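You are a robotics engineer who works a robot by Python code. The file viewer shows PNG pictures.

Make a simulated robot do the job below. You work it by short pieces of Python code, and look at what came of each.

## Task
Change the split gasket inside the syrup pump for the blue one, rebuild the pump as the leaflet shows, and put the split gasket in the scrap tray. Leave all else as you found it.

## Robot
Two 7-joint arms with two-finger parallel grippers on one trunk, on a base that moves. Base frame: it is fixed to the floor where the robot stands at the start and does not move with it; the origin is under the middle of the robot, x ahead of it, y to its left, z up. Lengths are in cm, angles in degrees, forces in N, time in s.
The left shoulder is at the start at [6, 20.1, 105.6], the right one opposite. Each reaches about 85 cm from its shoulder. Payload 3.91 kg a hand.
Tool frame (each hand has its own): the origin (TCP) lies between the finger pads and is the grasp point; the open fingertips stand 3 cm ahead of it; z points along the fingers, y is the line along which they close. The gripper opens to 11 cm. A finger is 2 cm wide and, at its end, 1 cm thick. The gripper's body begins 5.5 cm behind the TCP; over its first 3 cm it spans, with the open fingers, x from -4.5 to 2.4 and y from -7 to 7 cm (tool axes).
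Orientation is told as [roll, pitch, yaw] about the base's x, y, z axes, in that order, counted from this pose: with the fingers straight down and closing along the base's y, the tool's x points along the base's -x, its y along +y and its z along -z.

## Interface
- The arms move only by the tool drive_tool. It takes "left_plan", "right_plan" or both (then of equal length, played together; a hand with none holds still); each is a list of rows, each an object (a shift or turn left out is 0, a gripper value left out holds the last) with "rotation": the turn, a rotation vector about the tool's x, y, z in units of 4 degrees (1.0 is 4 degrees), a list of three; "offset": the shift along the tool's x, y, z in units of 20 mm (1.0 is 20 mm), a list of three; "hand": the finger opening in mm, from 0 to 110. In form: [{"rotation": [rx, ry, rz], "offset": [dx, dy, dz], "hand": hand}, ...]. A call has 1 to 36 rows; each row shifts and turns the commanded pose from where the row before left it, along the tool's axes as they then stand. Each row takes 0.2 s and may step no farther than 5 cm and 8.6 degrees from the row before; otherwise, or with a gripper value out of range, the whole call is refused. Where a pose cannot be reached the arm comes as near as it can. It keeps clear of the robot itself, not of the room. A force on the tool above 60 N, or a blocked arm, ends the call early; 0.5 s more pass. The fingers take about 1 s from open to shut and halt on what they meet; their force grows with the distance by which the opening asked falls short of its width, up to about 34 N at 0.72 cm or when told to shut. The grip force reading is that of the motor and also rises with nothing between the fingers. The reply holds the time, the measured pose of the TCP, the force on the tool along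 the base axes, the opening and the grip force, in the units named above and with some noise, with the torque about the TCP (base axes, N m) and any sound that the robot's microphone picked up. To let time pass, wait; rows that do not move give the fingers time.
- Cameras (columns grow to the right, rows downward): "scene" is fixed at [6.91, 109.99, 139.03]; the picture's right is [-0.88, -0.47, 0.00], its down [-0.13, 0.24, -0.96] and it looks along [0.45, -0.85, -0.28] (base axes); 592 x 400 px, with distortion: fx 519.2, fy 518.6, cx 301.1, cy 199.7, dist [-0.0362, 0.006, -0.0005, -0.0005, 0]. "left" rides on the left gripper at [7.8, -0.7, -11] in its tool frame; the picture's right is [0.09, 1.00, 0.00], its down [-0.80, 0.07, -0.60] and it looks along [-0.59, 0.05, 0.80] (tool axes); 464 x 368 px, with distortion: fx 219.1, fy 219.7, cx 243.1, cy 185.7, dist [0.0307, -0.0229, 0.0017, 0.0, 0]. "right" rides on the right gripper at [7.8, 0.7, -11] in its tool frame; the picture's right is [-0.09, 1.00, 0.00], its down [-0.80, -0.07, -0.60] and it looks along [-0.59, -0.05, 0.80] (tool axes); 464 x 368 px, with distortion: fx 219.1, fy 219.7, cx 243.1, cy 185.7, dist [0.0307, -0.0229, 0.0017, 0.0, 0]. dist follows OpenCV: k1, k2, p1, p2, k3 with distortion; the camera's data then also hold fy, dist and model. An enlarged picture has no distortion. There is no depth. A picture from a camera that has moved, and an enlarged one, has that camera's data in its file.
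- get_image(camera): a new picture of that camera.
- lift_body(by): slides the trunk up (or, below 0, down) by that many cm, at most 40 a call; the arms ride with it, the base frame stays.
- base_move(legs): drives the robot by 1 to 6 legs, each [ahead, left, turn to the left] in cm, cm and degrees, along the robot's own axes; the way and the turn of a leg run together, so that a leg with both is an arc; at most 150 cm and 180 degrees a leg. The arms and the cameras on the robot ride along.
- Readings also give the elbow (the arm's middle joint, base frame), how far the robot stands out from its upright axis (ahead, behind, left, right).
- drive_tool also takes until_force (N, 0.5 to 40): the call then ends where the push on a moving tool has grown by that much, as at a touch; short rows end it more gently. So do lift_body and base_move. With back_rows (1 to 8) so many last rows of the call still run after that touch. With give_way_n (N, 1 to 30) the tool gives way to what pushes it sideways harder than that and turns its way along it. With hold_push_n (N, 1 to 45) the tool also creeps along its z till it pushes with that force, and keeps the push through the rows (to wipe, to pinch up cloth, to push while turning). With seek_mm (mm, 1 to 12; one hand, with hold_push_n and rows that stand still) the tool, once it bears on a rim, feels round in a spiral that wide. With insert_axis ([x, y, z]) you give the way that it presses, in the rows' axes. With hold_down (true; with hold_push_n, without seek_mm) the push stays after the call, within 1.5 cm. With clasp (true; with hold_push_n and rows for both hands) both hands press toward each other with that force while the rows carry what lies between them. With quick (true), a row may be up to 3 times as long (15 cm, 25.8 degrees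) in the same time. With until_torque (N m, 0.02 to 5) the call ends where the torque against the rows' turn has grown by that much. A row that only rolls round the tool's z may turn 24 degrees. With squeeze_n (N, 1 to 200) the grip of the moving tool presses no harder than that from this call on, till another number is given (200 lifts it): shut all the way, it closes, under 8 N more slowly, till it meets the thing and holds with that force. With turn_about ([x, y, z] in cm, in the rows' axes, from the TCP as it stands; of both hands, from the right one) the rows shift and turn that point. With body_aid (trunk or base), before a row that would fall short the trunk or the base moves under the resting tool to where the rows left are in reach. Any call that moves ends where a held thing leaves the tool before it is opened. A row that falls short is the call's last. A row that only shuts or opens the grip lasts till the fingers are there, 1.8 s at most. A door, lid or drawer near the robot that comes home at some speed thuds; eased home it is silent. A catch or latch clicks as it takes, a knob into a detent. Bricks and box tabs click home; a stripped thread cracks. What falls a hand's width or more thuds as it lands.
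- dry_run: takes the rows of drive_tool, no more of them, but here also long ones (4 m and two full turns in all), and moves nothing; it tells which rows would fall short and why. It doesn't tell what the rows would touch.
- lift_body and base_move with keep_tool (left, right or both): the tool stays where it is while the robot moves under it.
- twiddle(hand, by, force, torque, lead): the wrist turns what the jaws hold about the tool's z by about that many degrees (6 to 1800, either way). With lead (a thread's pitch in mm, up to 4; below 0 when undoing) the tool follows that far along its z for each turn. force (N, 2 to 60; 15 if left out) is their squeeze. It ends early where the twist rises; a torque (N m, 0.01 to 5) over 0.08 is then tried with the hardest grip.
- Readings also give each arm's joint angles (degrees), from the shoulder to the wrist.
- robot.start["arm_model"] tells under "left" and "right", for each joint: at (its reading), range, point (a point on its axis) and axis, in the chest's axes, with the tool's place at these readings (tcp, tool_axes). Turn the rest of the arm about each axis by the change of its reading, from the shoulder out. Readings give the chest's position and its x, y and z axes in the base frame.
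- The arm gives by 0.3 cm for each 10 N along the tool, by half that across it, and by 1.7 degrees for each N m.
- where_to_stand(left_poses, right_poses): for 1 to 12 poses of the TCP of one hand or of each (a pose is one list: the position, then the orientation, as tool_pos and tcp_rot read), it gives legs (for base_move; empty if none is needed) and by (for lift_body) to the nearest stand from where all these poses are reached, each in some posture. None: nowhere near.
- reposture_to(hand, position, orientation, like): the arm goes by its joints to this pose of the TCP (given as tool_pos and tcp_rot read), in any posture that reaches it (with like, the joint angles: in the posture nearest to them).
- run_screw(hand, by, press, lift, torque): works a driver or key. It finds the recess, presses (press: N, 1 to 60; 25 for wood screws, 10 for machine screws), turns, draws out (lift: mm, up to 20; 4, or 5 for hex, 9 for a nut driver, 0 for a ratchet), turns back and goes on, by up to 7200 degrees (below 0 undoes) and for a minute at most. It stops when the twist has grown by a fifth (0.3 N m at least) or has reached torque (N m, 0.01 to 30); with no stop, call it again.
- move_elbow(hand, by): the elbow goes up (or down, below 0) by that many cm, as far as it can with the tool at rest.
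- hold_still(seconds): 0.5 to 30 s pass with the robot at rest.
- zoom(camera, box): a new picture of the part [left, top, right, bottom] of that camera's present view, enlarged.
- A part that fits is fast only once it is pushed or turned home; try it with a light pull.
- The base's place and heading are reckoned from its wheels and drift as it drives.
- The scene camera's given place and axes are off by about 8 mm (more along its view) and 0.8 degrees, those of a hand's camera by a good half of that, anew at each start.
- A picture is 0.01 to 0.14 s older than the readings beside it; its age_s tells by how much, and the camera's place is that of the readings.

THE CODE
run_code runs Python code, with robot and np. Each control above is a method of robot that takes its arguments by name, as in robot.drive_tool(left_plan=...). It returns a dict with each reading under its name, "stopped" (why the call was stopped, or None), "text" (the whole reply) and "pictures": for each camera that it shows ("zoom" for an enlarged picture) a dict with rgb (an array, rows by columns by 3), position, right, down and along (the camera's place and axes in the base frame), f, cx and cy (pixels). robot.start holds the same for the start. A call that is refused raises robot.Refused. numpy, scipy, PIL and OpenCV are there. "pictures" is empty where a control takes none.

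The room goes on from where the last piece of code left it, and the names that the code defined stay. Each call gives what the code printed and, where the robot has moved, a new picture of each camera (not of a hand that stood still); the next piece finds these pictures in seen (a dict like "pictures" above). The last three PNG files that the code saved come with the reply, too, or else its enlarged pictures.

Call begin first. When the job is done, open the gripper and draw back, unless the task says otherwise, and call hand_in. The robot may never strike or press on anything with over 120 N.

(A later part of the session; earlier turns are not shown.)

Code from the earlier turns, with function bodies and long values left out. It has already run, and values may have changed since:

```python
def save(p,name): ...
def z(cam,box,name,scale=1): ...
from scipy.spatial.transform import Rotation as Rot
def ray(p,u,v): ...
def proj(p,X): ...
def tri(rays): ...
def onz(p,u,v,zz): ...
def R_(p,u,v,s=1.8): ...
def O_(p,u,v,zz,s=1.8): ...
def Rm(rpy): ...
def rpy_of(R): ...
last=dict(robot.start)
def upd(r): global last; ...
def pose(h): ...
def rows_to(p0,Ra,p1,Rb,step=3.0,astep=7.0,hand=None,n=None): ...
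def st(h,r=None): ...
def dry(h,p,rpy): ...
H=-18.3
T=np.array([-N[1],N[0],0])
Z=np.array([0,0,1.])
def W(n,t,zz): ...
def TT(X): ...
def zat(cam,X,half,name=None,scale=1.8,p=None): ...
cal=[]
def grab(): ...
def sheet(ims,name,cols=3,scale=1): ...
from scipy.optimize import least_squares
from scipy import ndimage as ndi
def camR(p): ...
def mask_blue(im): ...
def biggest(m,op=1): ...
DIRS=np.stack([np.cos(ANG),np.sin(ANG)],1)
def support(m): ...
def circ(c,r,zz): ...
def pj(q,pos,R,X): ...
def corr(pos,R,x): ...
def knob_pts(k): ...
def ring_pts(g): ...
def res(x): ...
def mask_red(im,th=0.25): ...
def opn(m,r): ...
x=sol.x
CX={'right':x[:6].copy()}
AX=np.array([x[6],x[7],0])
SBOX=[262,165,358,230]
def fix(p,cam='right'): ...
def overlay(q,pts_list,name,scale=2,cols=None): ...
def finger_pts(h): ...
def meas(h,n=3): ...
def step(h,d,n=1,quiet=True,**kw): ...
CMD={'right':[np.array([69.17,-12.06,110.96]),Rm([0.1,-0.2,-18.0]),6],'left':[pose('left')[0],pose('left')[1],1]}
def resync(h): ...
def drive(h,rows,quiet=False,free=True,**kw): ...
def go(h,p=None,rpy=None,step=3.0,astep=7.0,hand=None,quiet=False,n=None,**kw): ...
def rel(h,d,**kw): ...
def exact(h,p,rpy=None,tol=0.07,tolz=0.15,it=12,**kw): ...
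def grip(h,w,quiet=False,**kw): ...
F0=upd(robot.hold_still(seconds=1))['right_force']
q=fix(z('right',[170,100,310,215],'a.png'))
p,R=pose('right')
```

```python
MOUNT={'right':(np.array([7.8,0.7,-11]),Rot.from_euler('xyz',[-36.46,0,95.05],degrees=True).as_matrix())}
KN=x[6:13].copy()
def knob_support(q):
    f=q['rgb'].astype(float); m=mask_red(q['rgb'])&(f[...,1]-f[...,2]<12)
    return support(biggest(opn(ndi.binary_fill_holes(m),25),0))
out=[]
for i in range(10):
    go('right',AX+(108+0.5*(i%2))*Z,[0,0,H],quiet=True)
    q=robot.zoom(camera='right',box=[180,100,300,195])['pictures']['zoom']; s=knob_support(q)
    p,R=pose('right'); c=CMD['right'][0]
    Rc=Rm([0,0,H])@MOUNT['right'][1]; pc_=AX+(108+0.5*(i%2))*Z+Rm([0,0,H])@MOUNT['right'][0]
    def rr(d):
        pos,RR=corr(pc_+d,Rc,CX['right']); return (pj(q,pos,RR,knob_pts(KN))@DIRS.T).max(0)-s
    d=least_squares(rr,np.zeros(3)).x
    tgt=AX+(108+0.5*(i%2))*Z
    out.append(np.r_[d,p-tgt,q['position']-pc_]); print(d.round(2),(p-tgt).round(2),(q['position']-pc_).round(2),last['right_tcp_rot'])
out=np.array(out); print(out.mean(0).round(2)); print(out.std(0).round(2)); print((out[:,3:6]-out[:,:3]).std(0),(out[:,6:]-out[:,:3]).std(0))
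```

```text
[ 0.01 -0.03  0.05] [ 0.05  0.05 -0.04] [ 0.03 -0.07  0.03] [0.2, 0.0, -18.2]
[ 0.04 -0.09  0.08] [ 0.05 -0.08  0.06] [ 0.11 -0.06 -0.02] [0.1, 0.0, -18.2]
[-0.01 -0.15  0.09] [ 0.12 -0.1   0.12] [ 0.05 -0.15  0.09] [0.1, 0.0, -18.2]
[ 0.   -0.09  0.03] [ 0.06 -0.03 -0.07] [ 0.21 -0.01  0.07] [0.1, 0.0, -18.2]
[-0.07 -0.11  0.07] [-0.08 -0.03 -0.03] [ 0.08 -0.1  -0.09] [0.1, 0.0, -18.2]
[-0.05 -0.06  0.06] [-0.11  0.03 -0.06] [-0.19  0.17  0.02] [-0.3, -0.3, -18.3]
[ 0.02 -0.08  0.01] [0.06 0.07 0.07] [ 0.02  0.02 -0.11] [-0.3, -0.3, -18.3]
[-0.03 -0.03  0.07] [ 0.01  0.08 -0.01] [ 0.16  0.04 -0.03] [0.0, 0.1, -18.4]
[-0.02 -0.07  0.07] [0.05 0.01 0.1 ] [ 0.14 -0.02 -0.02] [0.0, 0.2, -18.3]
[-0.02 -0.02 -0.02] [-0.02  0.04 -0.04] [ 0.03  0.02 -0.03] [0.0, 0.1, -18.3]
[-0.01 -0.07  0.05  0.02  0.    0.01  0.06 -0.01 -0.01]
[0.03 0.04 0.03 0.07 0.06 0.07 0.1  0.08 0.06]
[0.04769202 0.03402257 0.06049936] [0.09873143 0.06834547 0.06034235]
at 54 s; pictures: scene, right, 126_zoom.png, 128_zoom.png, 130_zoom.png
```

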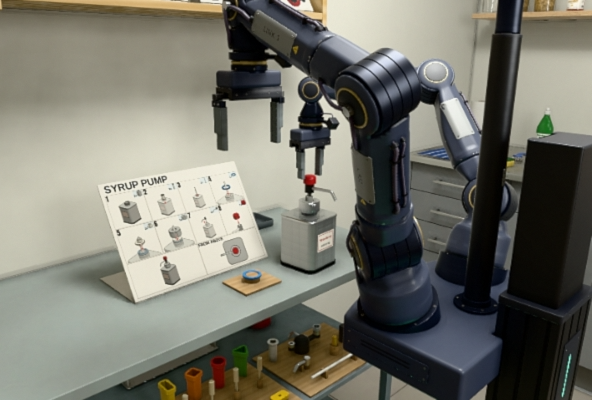

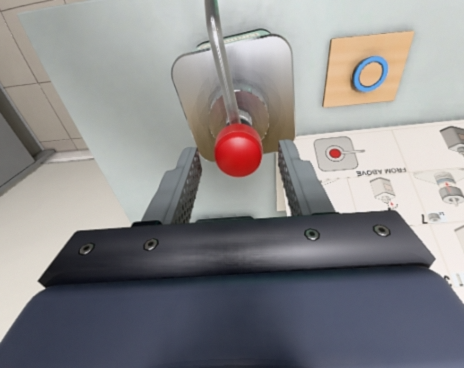

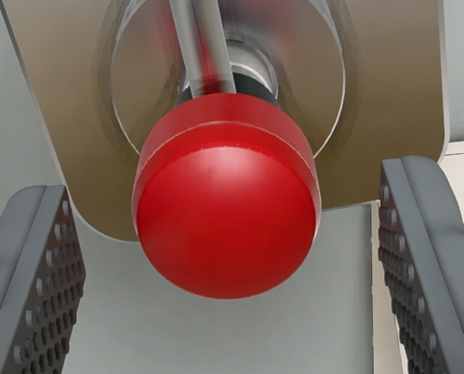

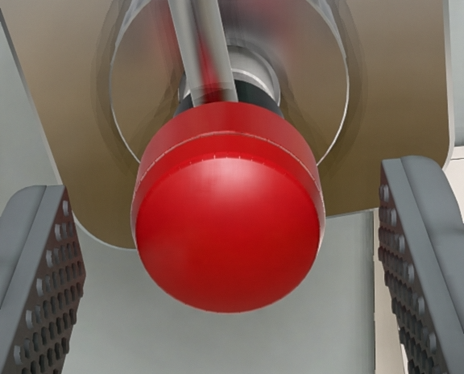

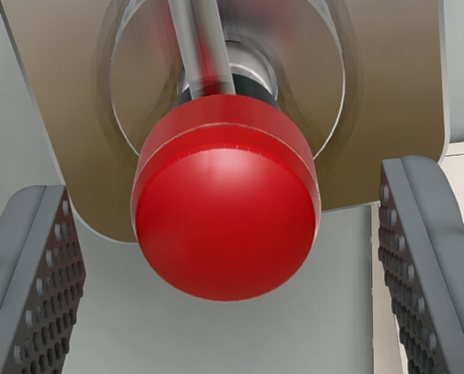

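```python
KMAX=12
def drive(h,rows,quiet=False,free=True,**kw):
    r=upd(robot.drive_tool(**{h+'_plan':rows},**kw))
    p,R,k=CMD[h]; p=p.copy(); p_start=p.copy()
    for row in rows:
        p=p+R@np.array(row.get('offset',[0,0,0]),float)*2
        R=R@Rot.from_rotvec(np.radians(np.array(row.get('rotation',[0,0,0]),float)*4)).as_matrix()
    pm,Rmm=pose(h)
    if r['stopped'] or np.linalg.norm(pm-p)>0.8 or 'hold_push_n' in kw or 'give_way_n' in kw:
        resync(h)
    else:
        if free and np.linalg.norm(p-p_start)>0.15:
            k=min(k+1,KMAX); p=p+(pm-p)/k
            R=R@Rot.from_rotvec(Rot.from_matrix(R.T@Rmm).as_rotvec()/k).as_matrix()
        CMD[h]=[p,R,k]
    if not quiet or r['stopped']: st(h,r)
    return r
def fix(p,cam='right'):
    q=dict(p); c,R,_=CMD[cam]
    pos,R=corr(c+R@MOUNT[cam][0],R@MOUNT[cam][1],CX[cam])
    q['position']=pos; q['right'],q['down'],q['along']=R[:,0],R[:,1],R[:,2]; return q
def finger_pts(h):
    p,R,_=CMD[h]; w=last[h+'_width']/2; P=[]
    for s_ in (-1,1):
        for a in np.linspace(-1,1,9): P.append([a,s_*w,3])
        for a in np.linspace(-2,3,16): P+= [[1,s_*w,a],[-1,s_*w,a]]
    return p+np.array(P)@R.T
def force(h,s=1.0):
    r=upd(robot.hold_still(seconds=s)); return np.array(r[h+'_force']),np.array(r[h+'_wrist_torque'])
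AX=np.array([69.18,-12.11,0])
go('right',AX+106.8*Z,[0,0,H],step=1)
print(force('right'))
grip('right',0,squeeze_n=25)
print(force('right'))
HB=[180,100,300,195]
ref_knob=fix(z('right',HB,'a.png'))
r=rel('right',[0,0,0.6],n=6,until_force=10,free=False); print(r['text'])
s1=z('scene',SBOX,'b.png',2)
```

```text
right t 55.0 pos [69.22, -12.11, 106.68] rot [0.0, 0.2, -18.3] F [-0.1, 0.5, 0.2] T [-0.01, -0.01, -0.02] w 5.51 g 0.1 stop: None
(array([0.2, 0.4, 0. ]), array([-0.01,  0.01,  0.02]))
right t 58.2 pos [69.2, -12.11, 106.69] rot [0.1, 0.1, -18.3] F [0.2, 0.6, 2.1] T [0.01, 0.08, -0.03] w 3.48 g 20.1 stop: None
(array([0.1, 1.6, 2.7]), array([0.  , 0.01, 0.  ]))
right t 60.7 pos [69.08, -12.15, 107.18] rot [0.1, 0.1, -18.3] F [0.1, 0.8, -1.1] T [-0.03, 0.02, 0.0] w 3.48 g 20.6 stop: None
time_s: 60.7
left_tool_pos: [58.41, 33.34, 125.05]
left_tcp_rot: [0.0, 0.1, -18.2]
left_force: [-0.5, -1.1, 0.9]
left_wrist_torque: [0.02, 0.0, 0.02]
left_width: 11.0
left_finger_force: 0.1
left_joint angles: [-32.6, -18.5, -21.0, 87.0, -28.4, 112.5, 2.3]
left_elbow: [31.37, 43.54, 133.69]
right_tool_pos: [69.08, -12.15, 107.18]
right_tcp_rot: [0.1, 0.1, -18.3]
right_force: [0.1, 0.8, -1.1]
right_wrist_torque: [-0.03, 0.02, 0.0]
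right_width: 3.48
right_finger_force: 20.6
right_joint angles: [-10.2, 39.9, 28.0, 74.2, -34.1, 83.5, 42.6]
right_elbow: [40.59, -25.13, 131.2]
right joints allow a turn about the tool's z of: [140.0, -230.0]
trunk travel left (down, up): [-50.0, 9.0]
robot x, y, heading: [22.84, 7.91, -18.2]
stands out: [55.6, 28.7, 43.2, 33.2]
chest position: [22.85, 7.66, 105.64]
chest axes: [[0.9501, -0.312, -0.0014], [0.312, 0.9501, -0.0007], [0.0016, 0.0002, 1.0]]
at 61 s; pictures: scene, right, a.png, b.png
```

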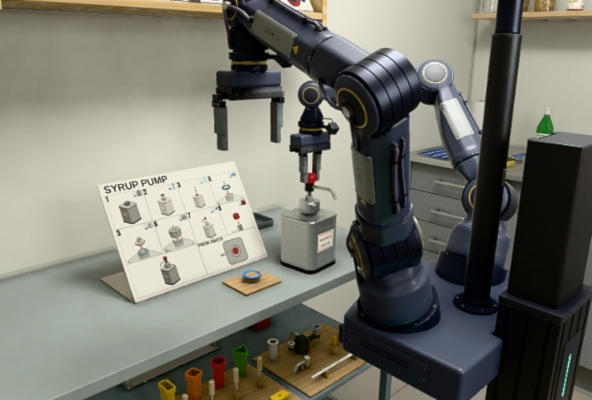

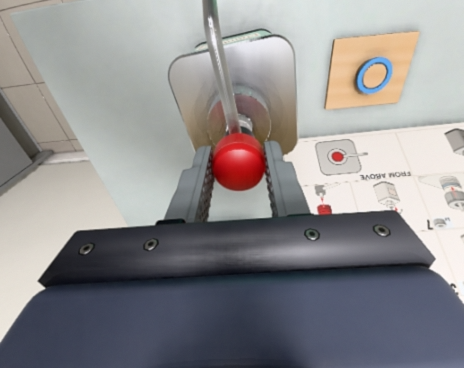

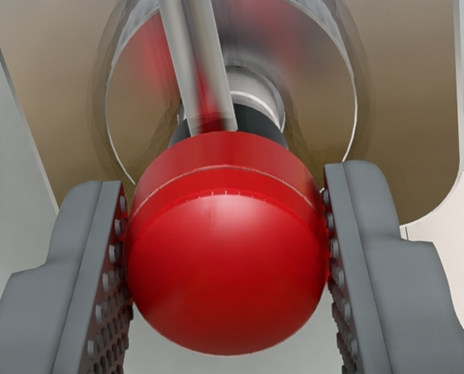

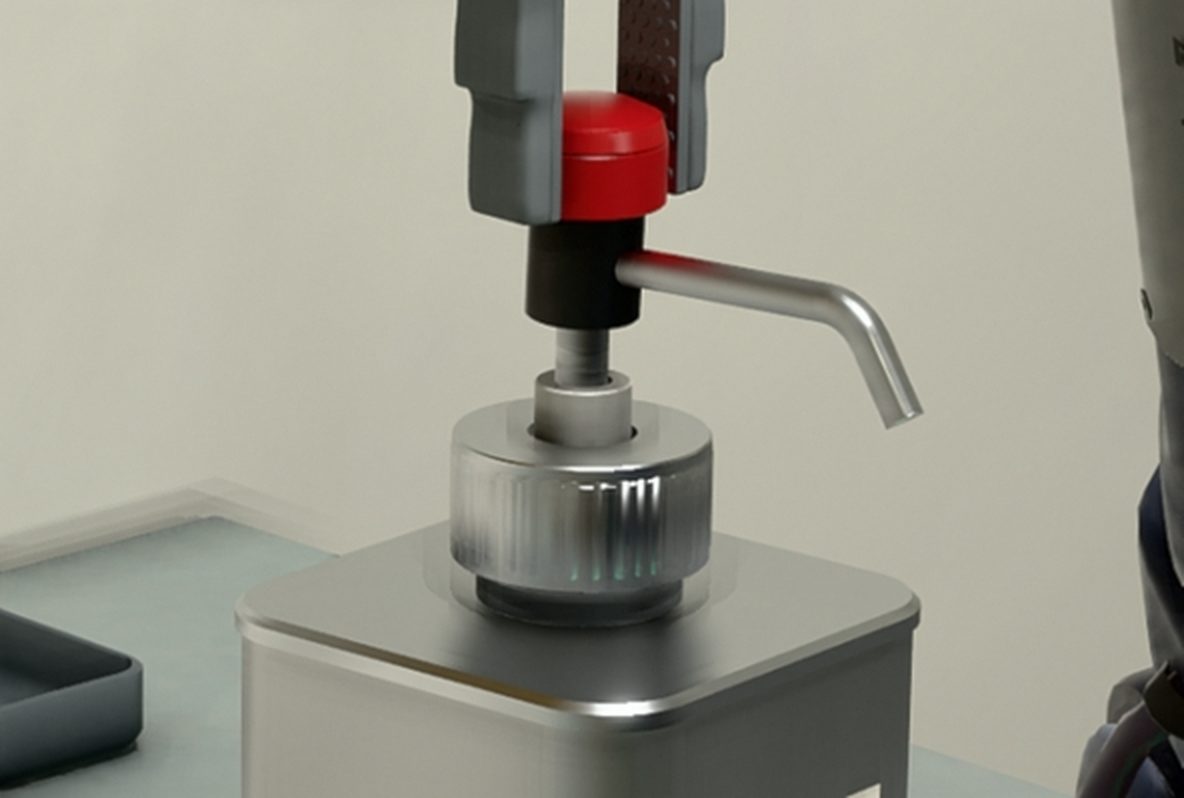

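```python
print(CMD['right'][0])
r=go('right',AX+106.9*Z,n=4,free=False)
r=go('right',None,[0,0,H+30],astep=4,until_torque=0.3,free=False)
s1=z('scene',SBOX,'b.png',2)
```

```text
[ 69.18571429 -12.11       107.38285714]
right t 61.9 pos [69.31, -12.26, 106.81] rot [0.1, 0.1, -18.3] F [-0.5, 0.2, -0.5] T [-0.01, 0.02, 0.01] w 3.48 g 20.2 stop: None
right t 64.6 pos [69.17, -12.02, 106.77] rot [0.1, 0.1, 11.7] F [0.2, -0.5, -0.2] T [-0.08, 0.02, 0.03] w 3.48 g 20.2 stop: None
at 65 s; pictures: scene, right, b.png
```

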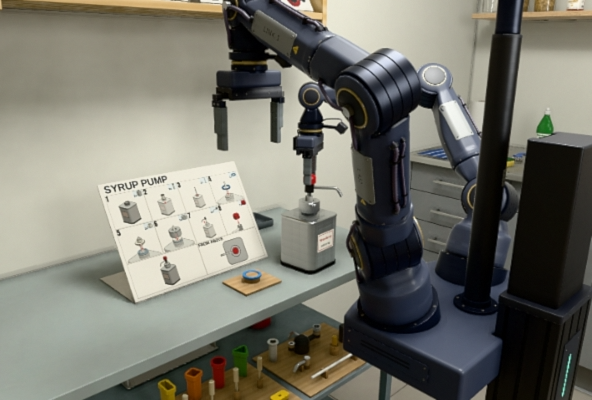

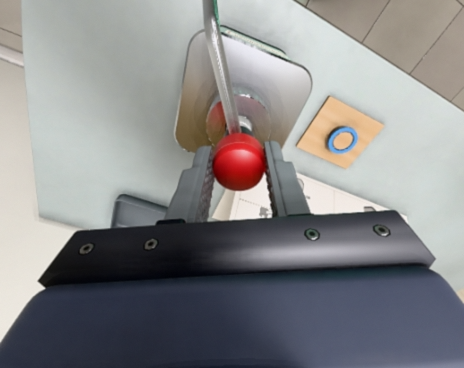

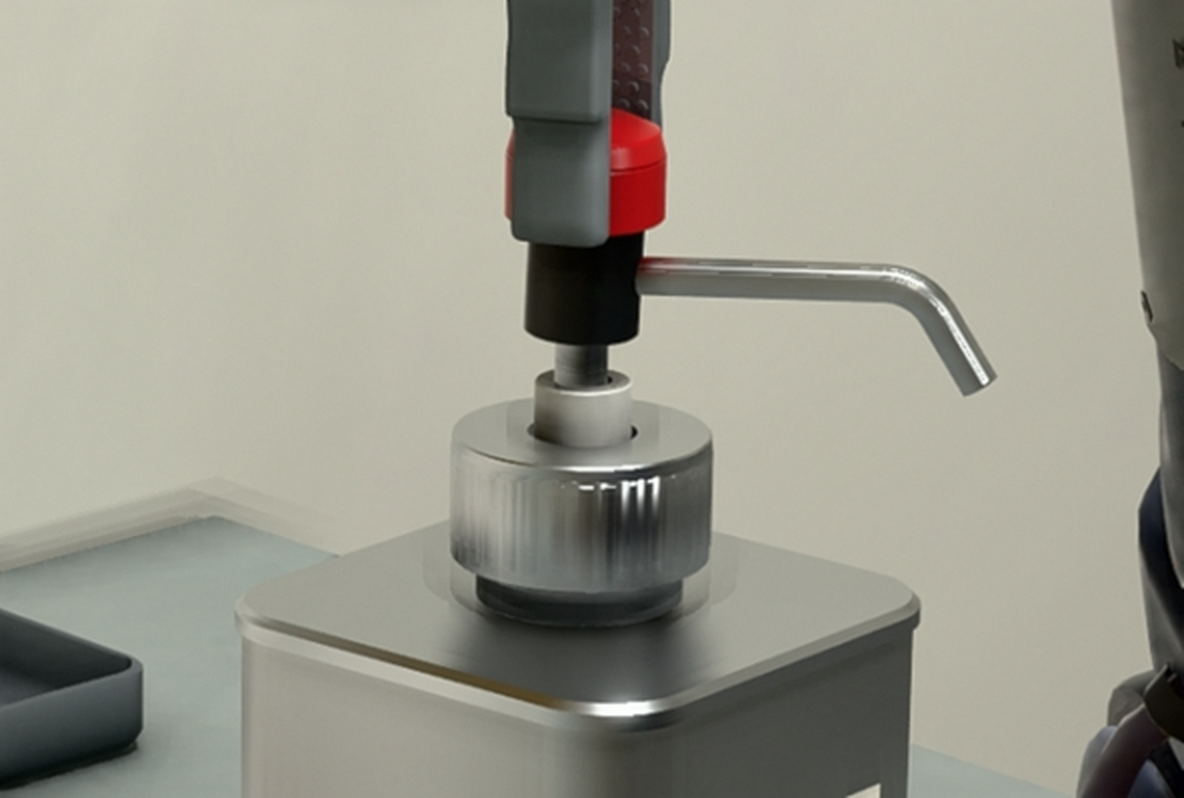

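```python
r=go('right',None,[0,0,H+90],astep=5,until_torque=0.3,free=False)
def Rside(az,pitch=0):
    # fingers point along heading az (deg, base), tilted down by pitch; camera on top
    a=np.radians(az); b=np.radians(pitch)
    zt=np.array([np.cos(a)*np.cos(b),np.sin(a)*np.cos(b),-np.sin(b)]); yt=np.array([np.sin(a),-np.cos(a),0.]); 
    xt=np.cross(yt,zt); return np.stack([xt,yt,zt],1)
RL=Rside(H-90); print(RL.round(2),rpy_of(RL),np.linalg.det(RL))
print(Rm([0,0,H]).round(2))
```

```text
right t 67.5 pos [69.22, -12.02, 106.81] rot [0.1, 0.2, 71.7] F [0.1, -1.1, -0.2] T [-0.09, -0.02, -0.01] w 3.48 g 20.7 stop: None
solution.py:74: UserWarning: Gimbal lock detected. Setting third angle to zero since it is not possible to uniquely determine all angles.
[[ 0.   -0.95 -0.31]
 [-0.    0.31 -0.95]
 [ 1.    0.   -0.  ]] [-71.7  90.    0. ] 0.9999999999999999
[[-0.95  0.31  0.  ]
 [ 0.31  0.95  0.  ]
 [ 0.    0.   -1.  ]]
at 68 s; pictures: scene, right
```

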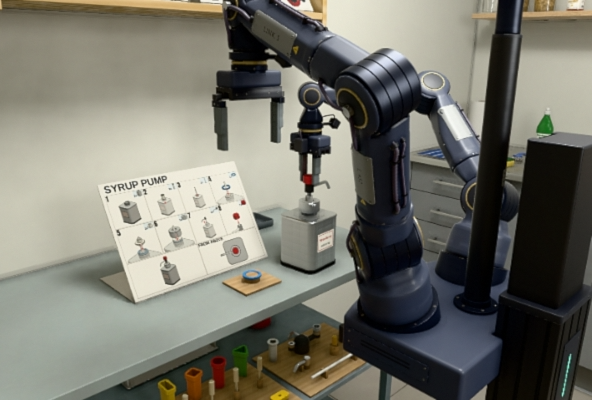

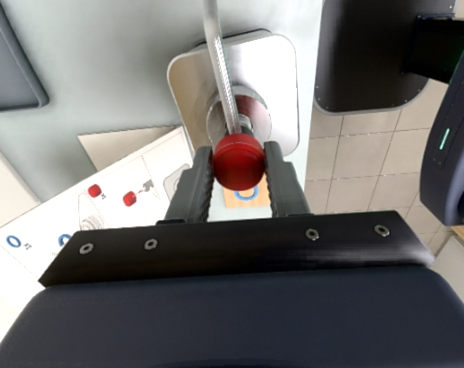

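```python
import warnings; warnings.filterwarnings('ignore')
def dry(h,way):
    p0,Ra,_=CMD[h]; rows=[]
    for p,R in way:
        R=Rm(R) if np.ndim(R)==1 else R
        rows+=rows_to(p0,Ra,np.array(p,float),R,12,20); p0,Ra=np.array(p,float),R
    r=robot.dry_run(**{h+'_plan':rows}); print(len(rows),r['text']); return r
dry('left',[(W(58,36,120),[0,0,H-60]),(W(66,26,110),Rside(H-90,20)),(AX+10*T+102.2*Z,RL),(AX+2.2*T+102.2*Z,RL),(AX+2.2*T+110*Z,RL)])
def fk(h,ang):
    m=robot.start['arm_model'][h]; pts=[np.array(p,float) for p in m['point']]+[np.array(m['tcp'],float)]; ax=[np.array(a,float)/np.linalg.norm(a) for a in m['axis']]
    for i in range(7):
        Q=Rot.from_rotvec(ax[i]*np.radians(ang[i]-m['at'][i])).as_matrix()
        for j in range(i+1,8): pts[j]=pts[i]+Q@(pts[j]-pts[i])
        for j in range(i+1,7): ax[j]=Q@ax[j]
    C=np.array(last['chest axes']).T; 
    return [TT(np.array(last['chest position'])+np.array(last['chest axes'])  .T@p) for p in pts]
print(fk('left',last['left_joint angles']))
```

```text
15 every row is in reach
[array([25.08, 29.19, 90.42]), array([ 25.07,  34.72, 105.54]), array([ 22.36,  39.65, 113.98]), array([ 16.01,  51.15, 133.66]), array([ 25.23,  50.8 , 137.48]), array([ 44.81,  50.03, 145.61]), array([ 44.8 ,  50.03, 138.61]), array([ 44.78,  50.02, 125.11])]
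at 68 s; pictures: scene
```

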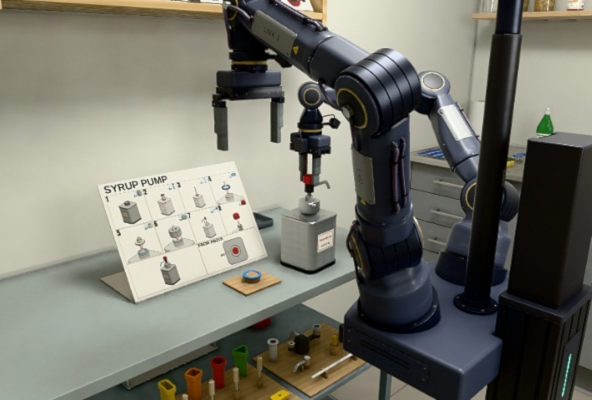

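```python
go('left',W(58,36,120),[0,0,H-60],hand=55)
go('left',W(66,28,110),Rside(H-90,20))
print(fk('left',last['left_joint angles']))
go('left',AX+12*T+103*Z,RL)
print(fk('left',last['left_joint angles']),last['left_joint angles'],last['chest position'])
st('right')
```

```text
left t 69.8 pos [66.16, 15.87, 120.01] rot [-0.1, 0.2, -78.8] F [-0.9, -0.3, 0.1] T [-0.01, -0.01, 0.01] w 5.53 g 0.2 stop: None
left t 74.8 pos [71.44, 5.82, 110.07] rot [0.3, 70.1, 72.3] F [0.3, -0.7, 0.7] T [-0.03, -0.05, 0.01] w 5.53 g 0.0 stop: None
[array([25.25, 29.1 , 90.54]), array([ 25.25,  34.62, 105.66]), array([ 30.15,  35.91, 114.45]), array([ 41.55,  38.93, 134.97]), array([ 49.33,  41.6 , 129.3 ]), array([ 65.87,  47.24, 117.27]), array([ 65.9 ,  40.66, 114.88]), array([ 65.96,  27.96, 110.29])]
left t 76.2 pos [72.97, -0.76, 102.87] rot [-110.2, 89.7, -38.2] F [0.4, 0.1, -0.6] T [-0.04, -0.05, -0.02] w 5.53 g 0.1 stop: None
[array([25.27, 29.1 , 90.46]), array([ 25.27,  34.62, 105.58]), array([ 32.94,  35.57, 112.15]), array([ 50.82,  37.81, 127.49]), array([ 56.79,  39.35, 119.63]), array([ 69.47,  42.62, 102.94]), array([ 69.49,  35.62, 102.96]), array([ 69.52,  22.12, 102.99])] [-10.2, 50.1, -30.9, 92.5, 84.3, 98.9, 36.8] [22.97, 7.6, 105.58]
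right t 76.2 pos [69.19, -12.03, 106.82] rot [0.2, 0.1, 71.6] F [0.4, 0.2, -1.5] T [-0.03, 0.0, -0.02] w 3.48 g 19.6 stop: None
at 76 s; pictures: scene, left
```

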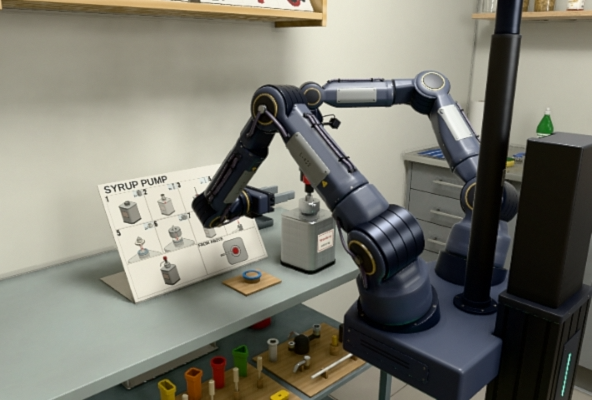

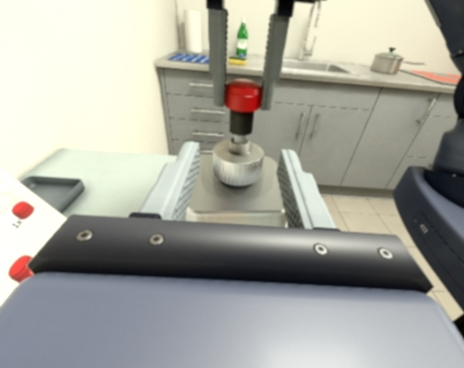

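```python
go('left',AX+8*T+102.15*Z,RL,step=2,quiet=True)
go('left',AX+6.5*T+102.15*Z,RL,step=2,quiet=True)
go('left',AX+5.2*T+102.15*Z,RL,step=1,hand=45)
ql=z('left',[180,80,300,190],'a.png',2)
s1=z('scene',SBOX,'b.png',2)
qr=z('right',[170,100,310,215],'c.png')
```

```text
left t 79.3 pos [70.94, -6.96, 102.25] rot [-88.3, 89.8, -16.6] F [0.4, 1.3, 0.2] T [0.01, -0.03, 0.02] w 4.51 g 0.1 stop: None
at 79 s; pictures: scene, left, a.png, b.png, c.png
```

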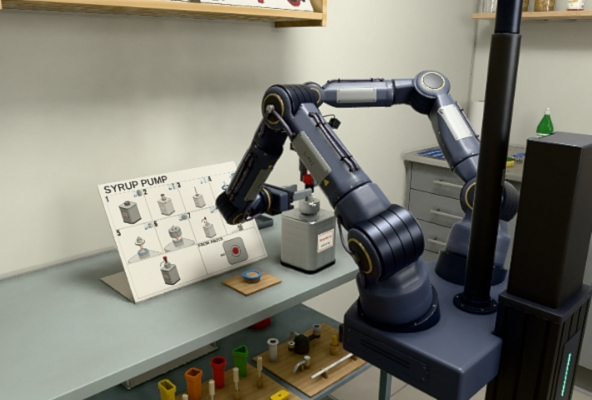

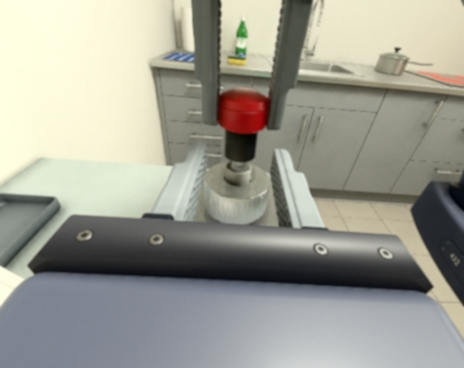

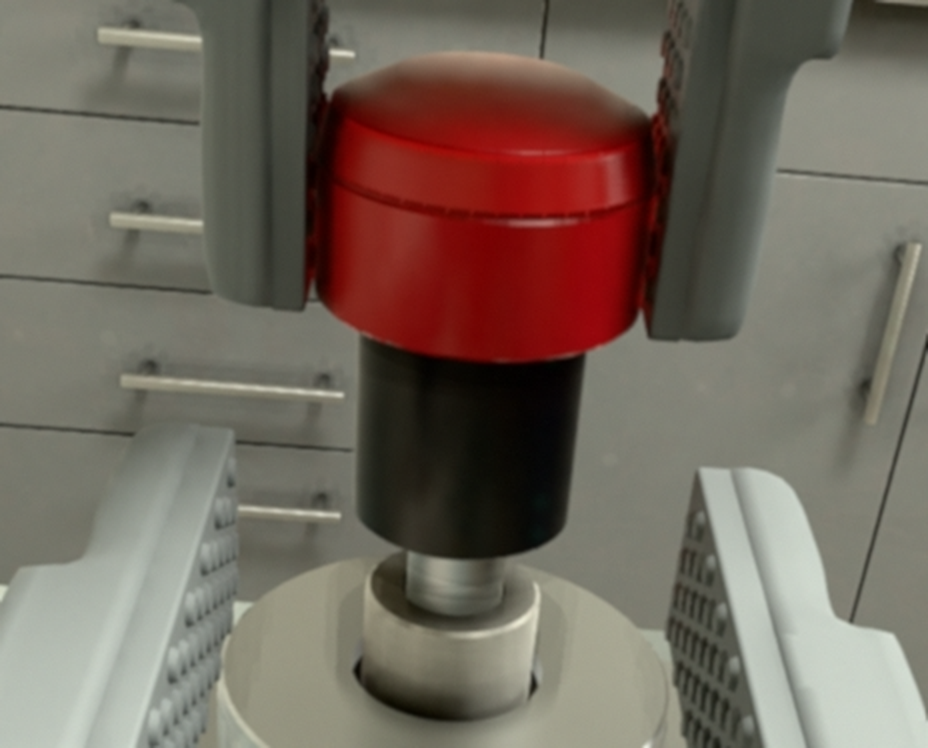

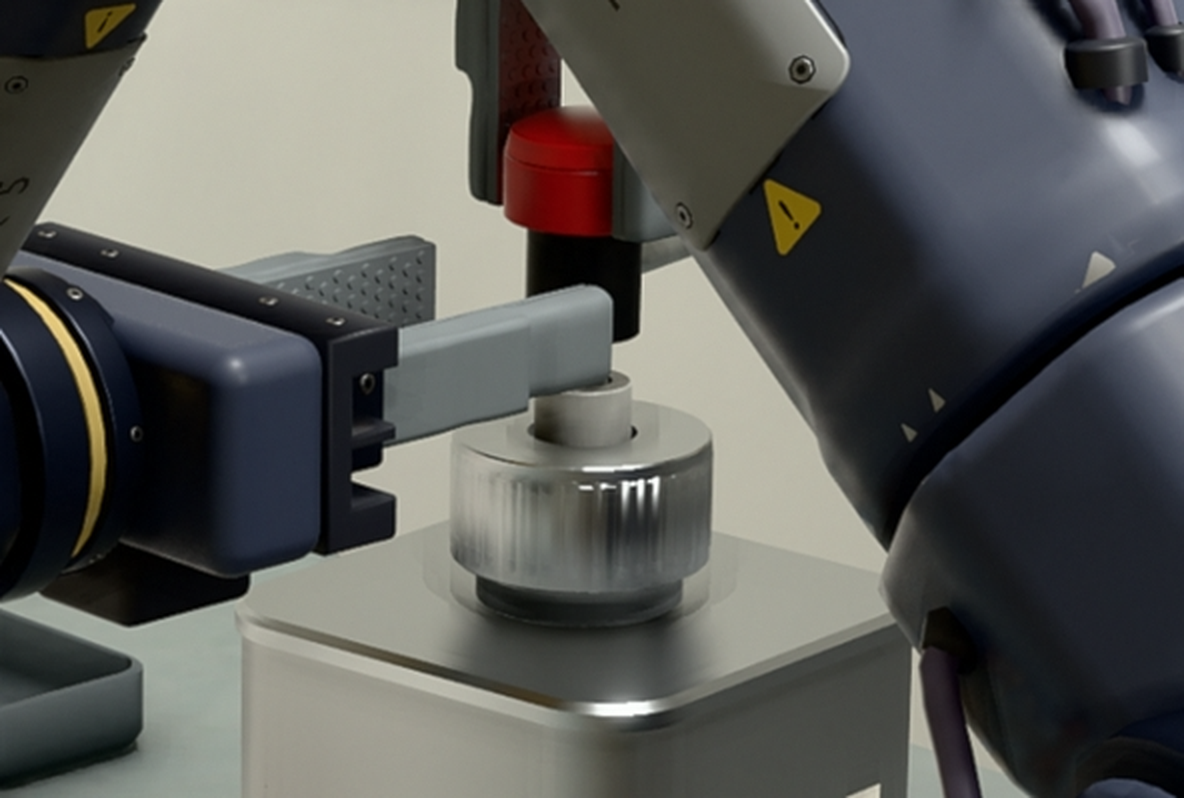

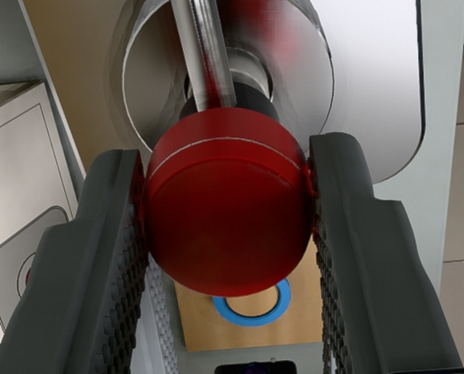

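```python
go('left',AX+2.0*T+102.15*Z,RL,step=0.6,until_force=4)
ql=z('left',[180,90,300,200],'a.png',2)
s1=z('scene',SBOX,'b.png',2)
print(CMD['left'])
```

```text
left t 81.0 pos [69.67, -10.23, 102.25] rot [-86.9, 89.8, -15.2] F [-1.2, 0.1, -0.5] T [-0.02, 0.0, -0.02] w 4.51 g 0.1 stop: None
[array([ 69.7907368 , -10.21350541, 102.1625    ]), array([[-4.21067866e-04, -9.49425386e-01, -3.13992451e-01],
       [ 1.14401607e-04,  3.13992431e-01, -9.49425479e-01],
       [ 9.99999905e-01, -4.35693801e-04, -2.35963328e-05]]), 8]
at 81 s; pictures: scene, left, a.png, b.png
```

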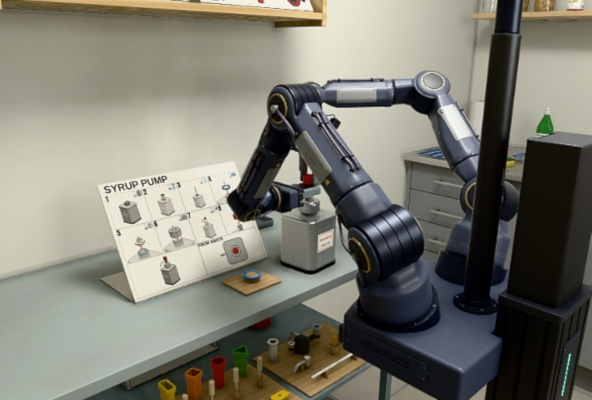

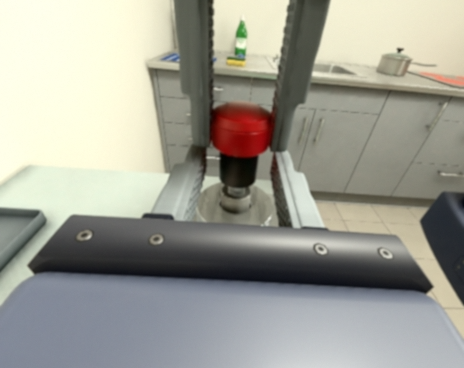

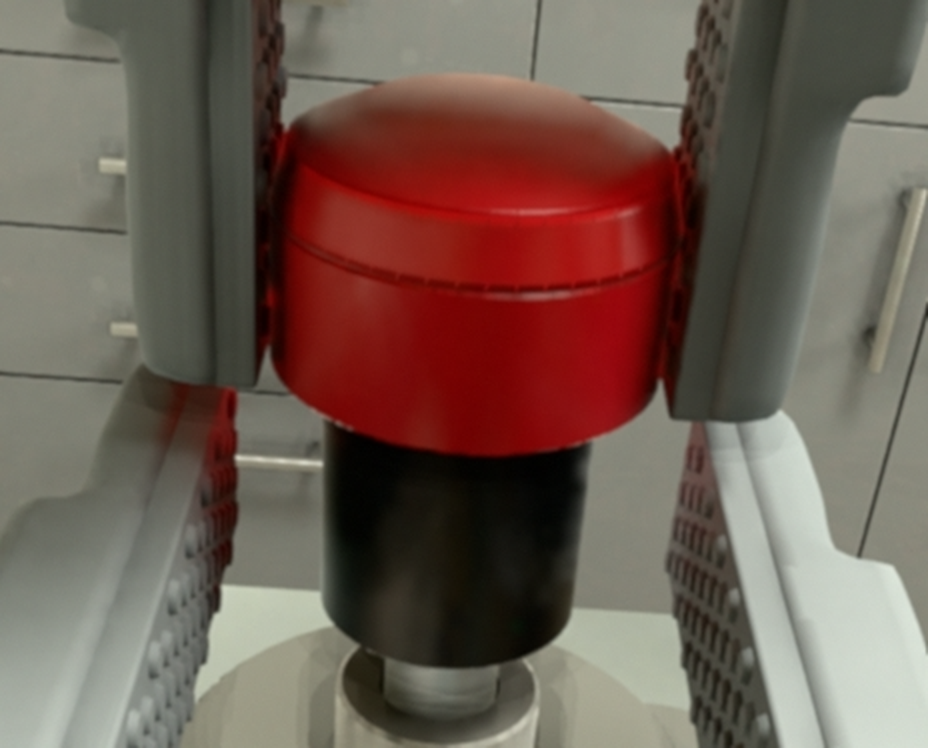

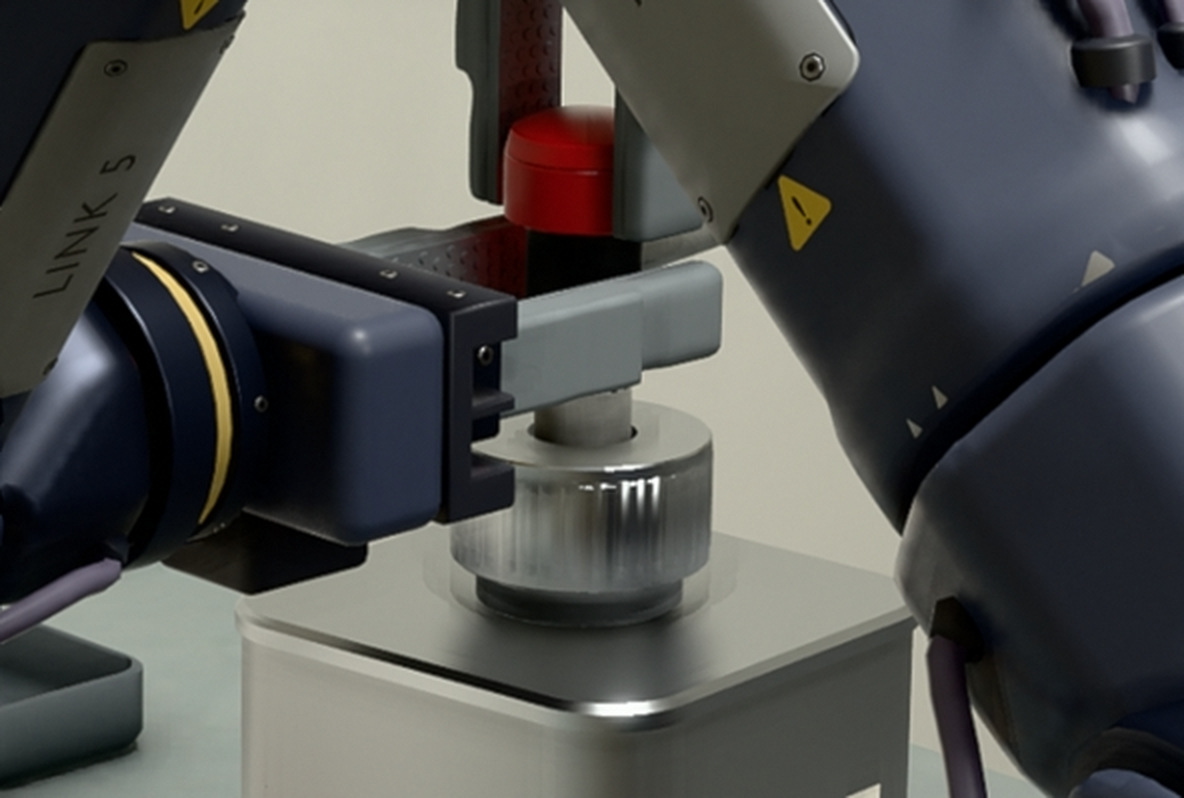

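```python
grip('left',0,squeeze_n=200)
grip('right',0,squeeze_n=200)
print(force('left'),force('right'))
HUB_POSE=[CMD['left'][0].copy(),CMD['left'][1].copy()]
KNOB_POSE=[CMD['right'][0].copy(),CMD['right'][1].copy()]
ref_hub=z('left',[180,90,300,200],'a.png',2)
for i in range(6):
    r=rel('right',[0,0,0.25],n=2,free=False); print('   left',r['left_force'],r['left_tool_pos'])
    if r['stopped'] or r['right_force'][2]<-14: break
ql=z('left',[180,90,300,200],'b.png',2)
s1=z('scene',SBOX,'c.png',2)
```

```text
left t 82.7 pos [69.82, -10.13, 102.24] rot [-134.3, 89.9, -62.7] F [1.8, 0.0, 1.6] T [-0.04, 0.0, 0.0] w 2.47 g 33.8 stop: None
right t 83.9 pos [69.17, -12.06, 106.79] rot [0.3, 0.1, 71.6] F [0.7, -0.2, -2.2] T [-0.02, -0.03, 0.01] w 3.44 g 33.6 stop: None
(array([ 0.8, -0.3,  2.2]), array([-0.09,  0.  , -0.02])) (array([-0.8, -0.5, -3.2]), array([-0.01, -0.04, -0.02]))
right t 86.7 pos [69.17, -12.16, 106.91] rot [0.4, 0.2, 71.6] F [-1.3, -0.2, -5.4] T [-0.02, 0.0, 0.01] w 3.44 g 33.3 stop: None
   left [1.8, 0.2, 3.2] [69.79, -10.24, 102.25]
right t 88.1 pos [69.08, -12.07, 107.3] rot [0.3, 0.1, 71.6] F [-1.2, -0.5, -0.6] T [0.02, 0.02, -0.02] w 3.44 g 33.4 stop: None
   >> heard: pop
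   left [0.2, -0.3, 0.2] [69.78, -10.23, 102.21]
right t 88.9 pos [69.23, -11.96, 107.56] rot [0.3, 0.1, 71.8] F [0.8, 0.0, -0.2] T [0.0, 0.03, -0.01] w 3.44 g 34.3 stop: None
   left [0.0, -0.5, -0.2] [69.79, -10.22, 102.23]
right t 89.7 pos [69.05, -12.09, 107.74] rot [0.3, 0.1, 71.6] F [0.4, 0.1, -1.3] T [0.01, -0.03, 0.01] w 3.44 g 33.3 stop: None
   left [0.5, -0.3, 0.2] [69.78, -10.23, 102.22]
right t 90.3 pos [69.08, -11.97, 107.96] rot [0.2, 0.0, 71.7] F [0.9, -0.1, -0.2] T [-0.02, -0.02, 0.0] w 3.49 g 0.2 stop: None
   left [-0.4, 0.3, -0.2] [69.77, -10.23, 102.23]
right t 91.0 pos [69.1, -12.02, 108.27] rot [0.3, 0.0, 71.7] F [0.9, -0.2, -0.3] T [0.01, -0.01, -0.01] w 3.45 g 32.8 stop: None
   left [-0.9, -0.5, -0.1] [69.78, -10.23, 102.22]
at 91 s; pictures: scene, right, left, a.png, b.png, c.png
```

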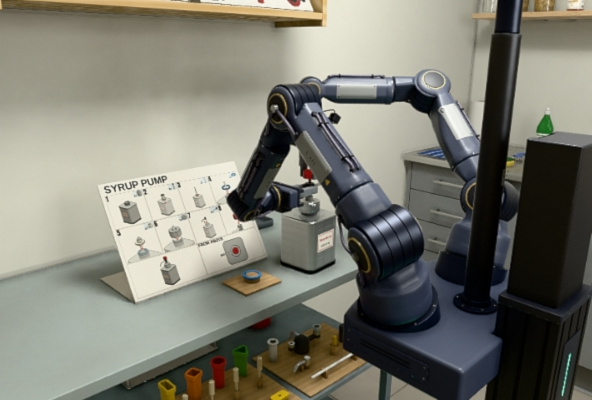

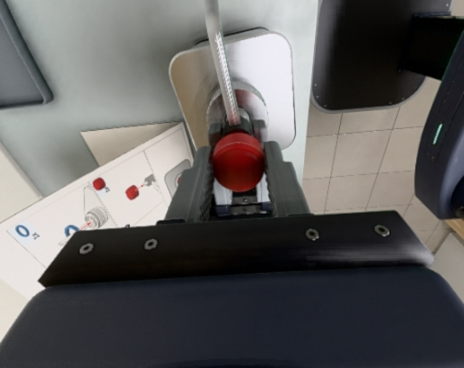

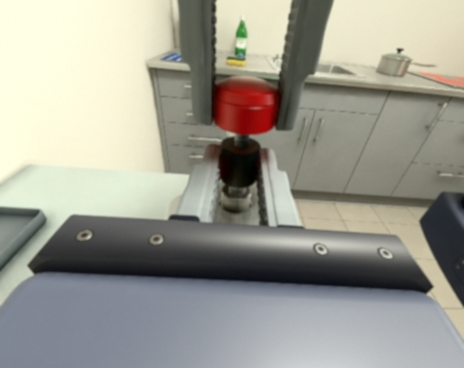

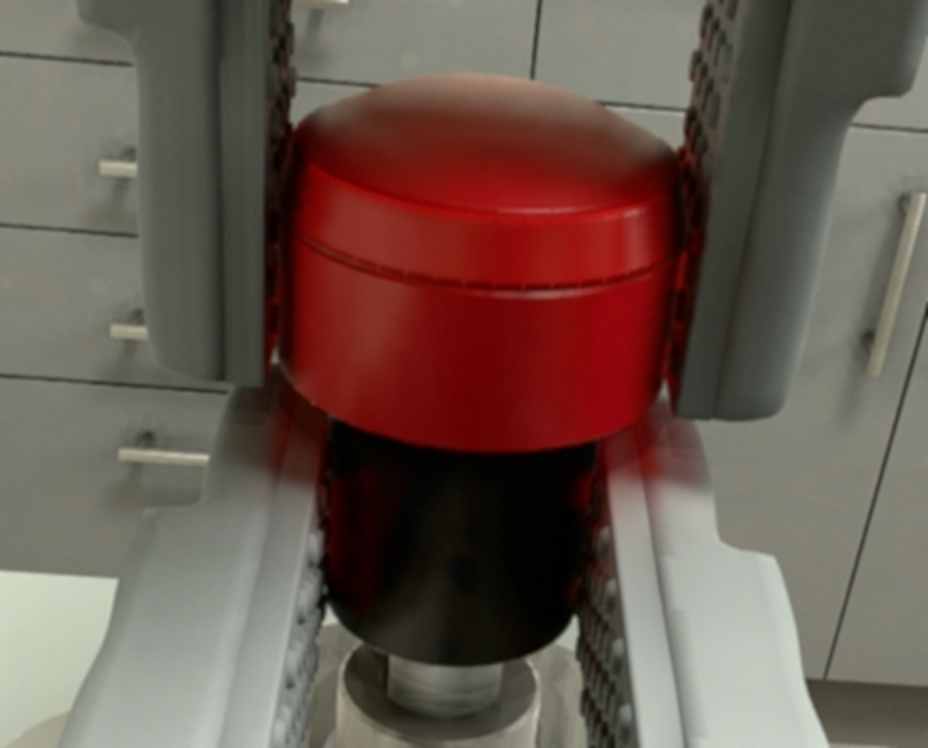

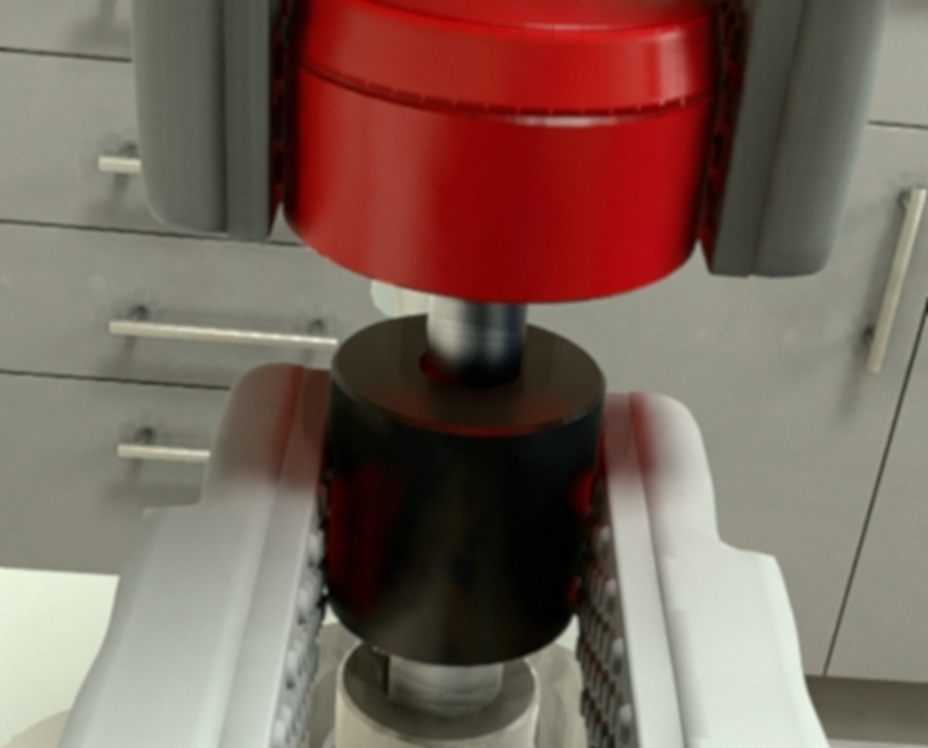

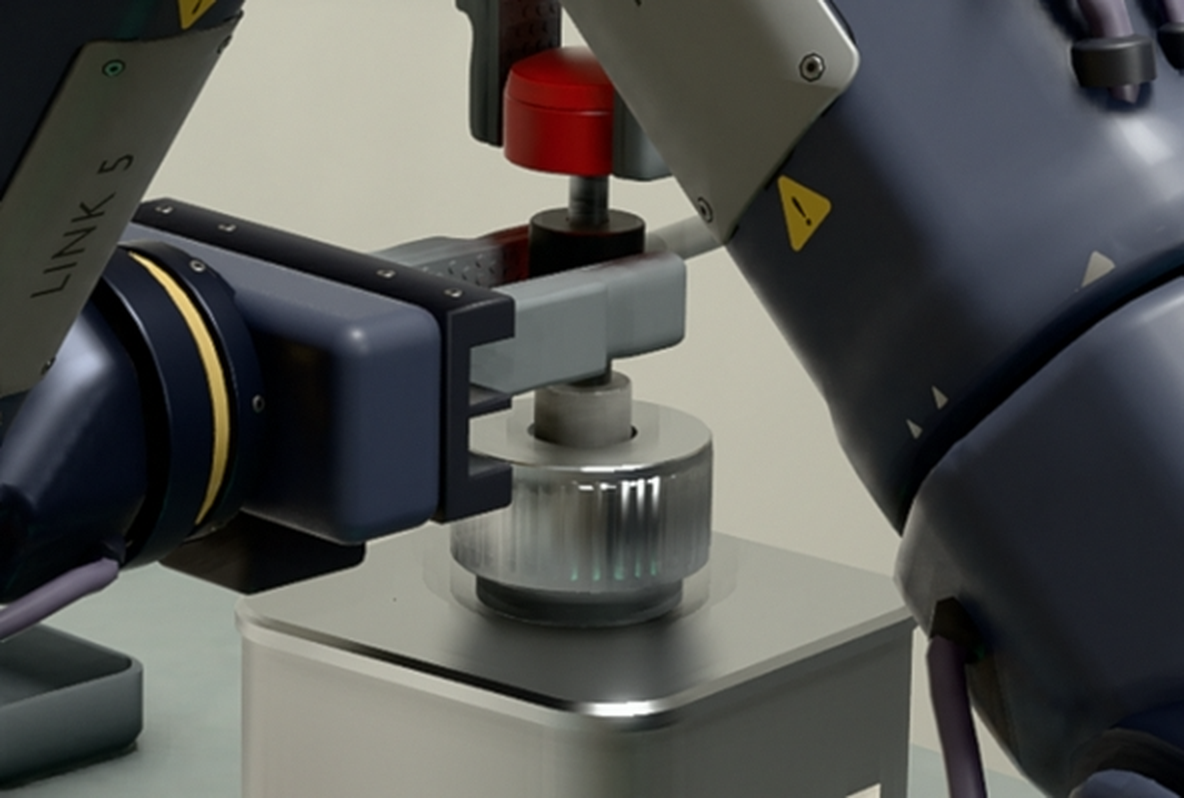

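```python
rel('right',[0,0,1.5],step=0.5)
ql=z('left',[180,70,300,180],'a.png',2)
s1=z('scene',SBOX,'b.png',2)
rel('right',[0,0,3],step=1.5,quiet=True)
go('right',W(63,-9,112),[0,0,H])
go('right',W(63,-9,90),[0,0,H])
```

```text
right t 92.2 pos [69.27, -12.13, 109.68] rot [0.3, 0.1, 71.6] F [-0.2, 0.3, 0.1] T [0.0, 0.02, 0.0] w 3.45 g 33.1 stop: None
right t 96.6 pos [56.87, -28.38, 111.95] rot [0.0, 0.1, -18.3] F [1.1, 0.5, -1.1] T [0.0, 0.02, -0.02] w 3.45 g 33.5 stop: None
right t 98.7 pos [56.94, -28.27, 90.05] rot [0.0, 0.1, -18.2] F [-0.5, -0.8, 0.0] T [0.04, 0.0, 0.0] w 3.45 g 33.4 stop: None
at 99 s; pictures: scene, right, left, a.png, b.png
```

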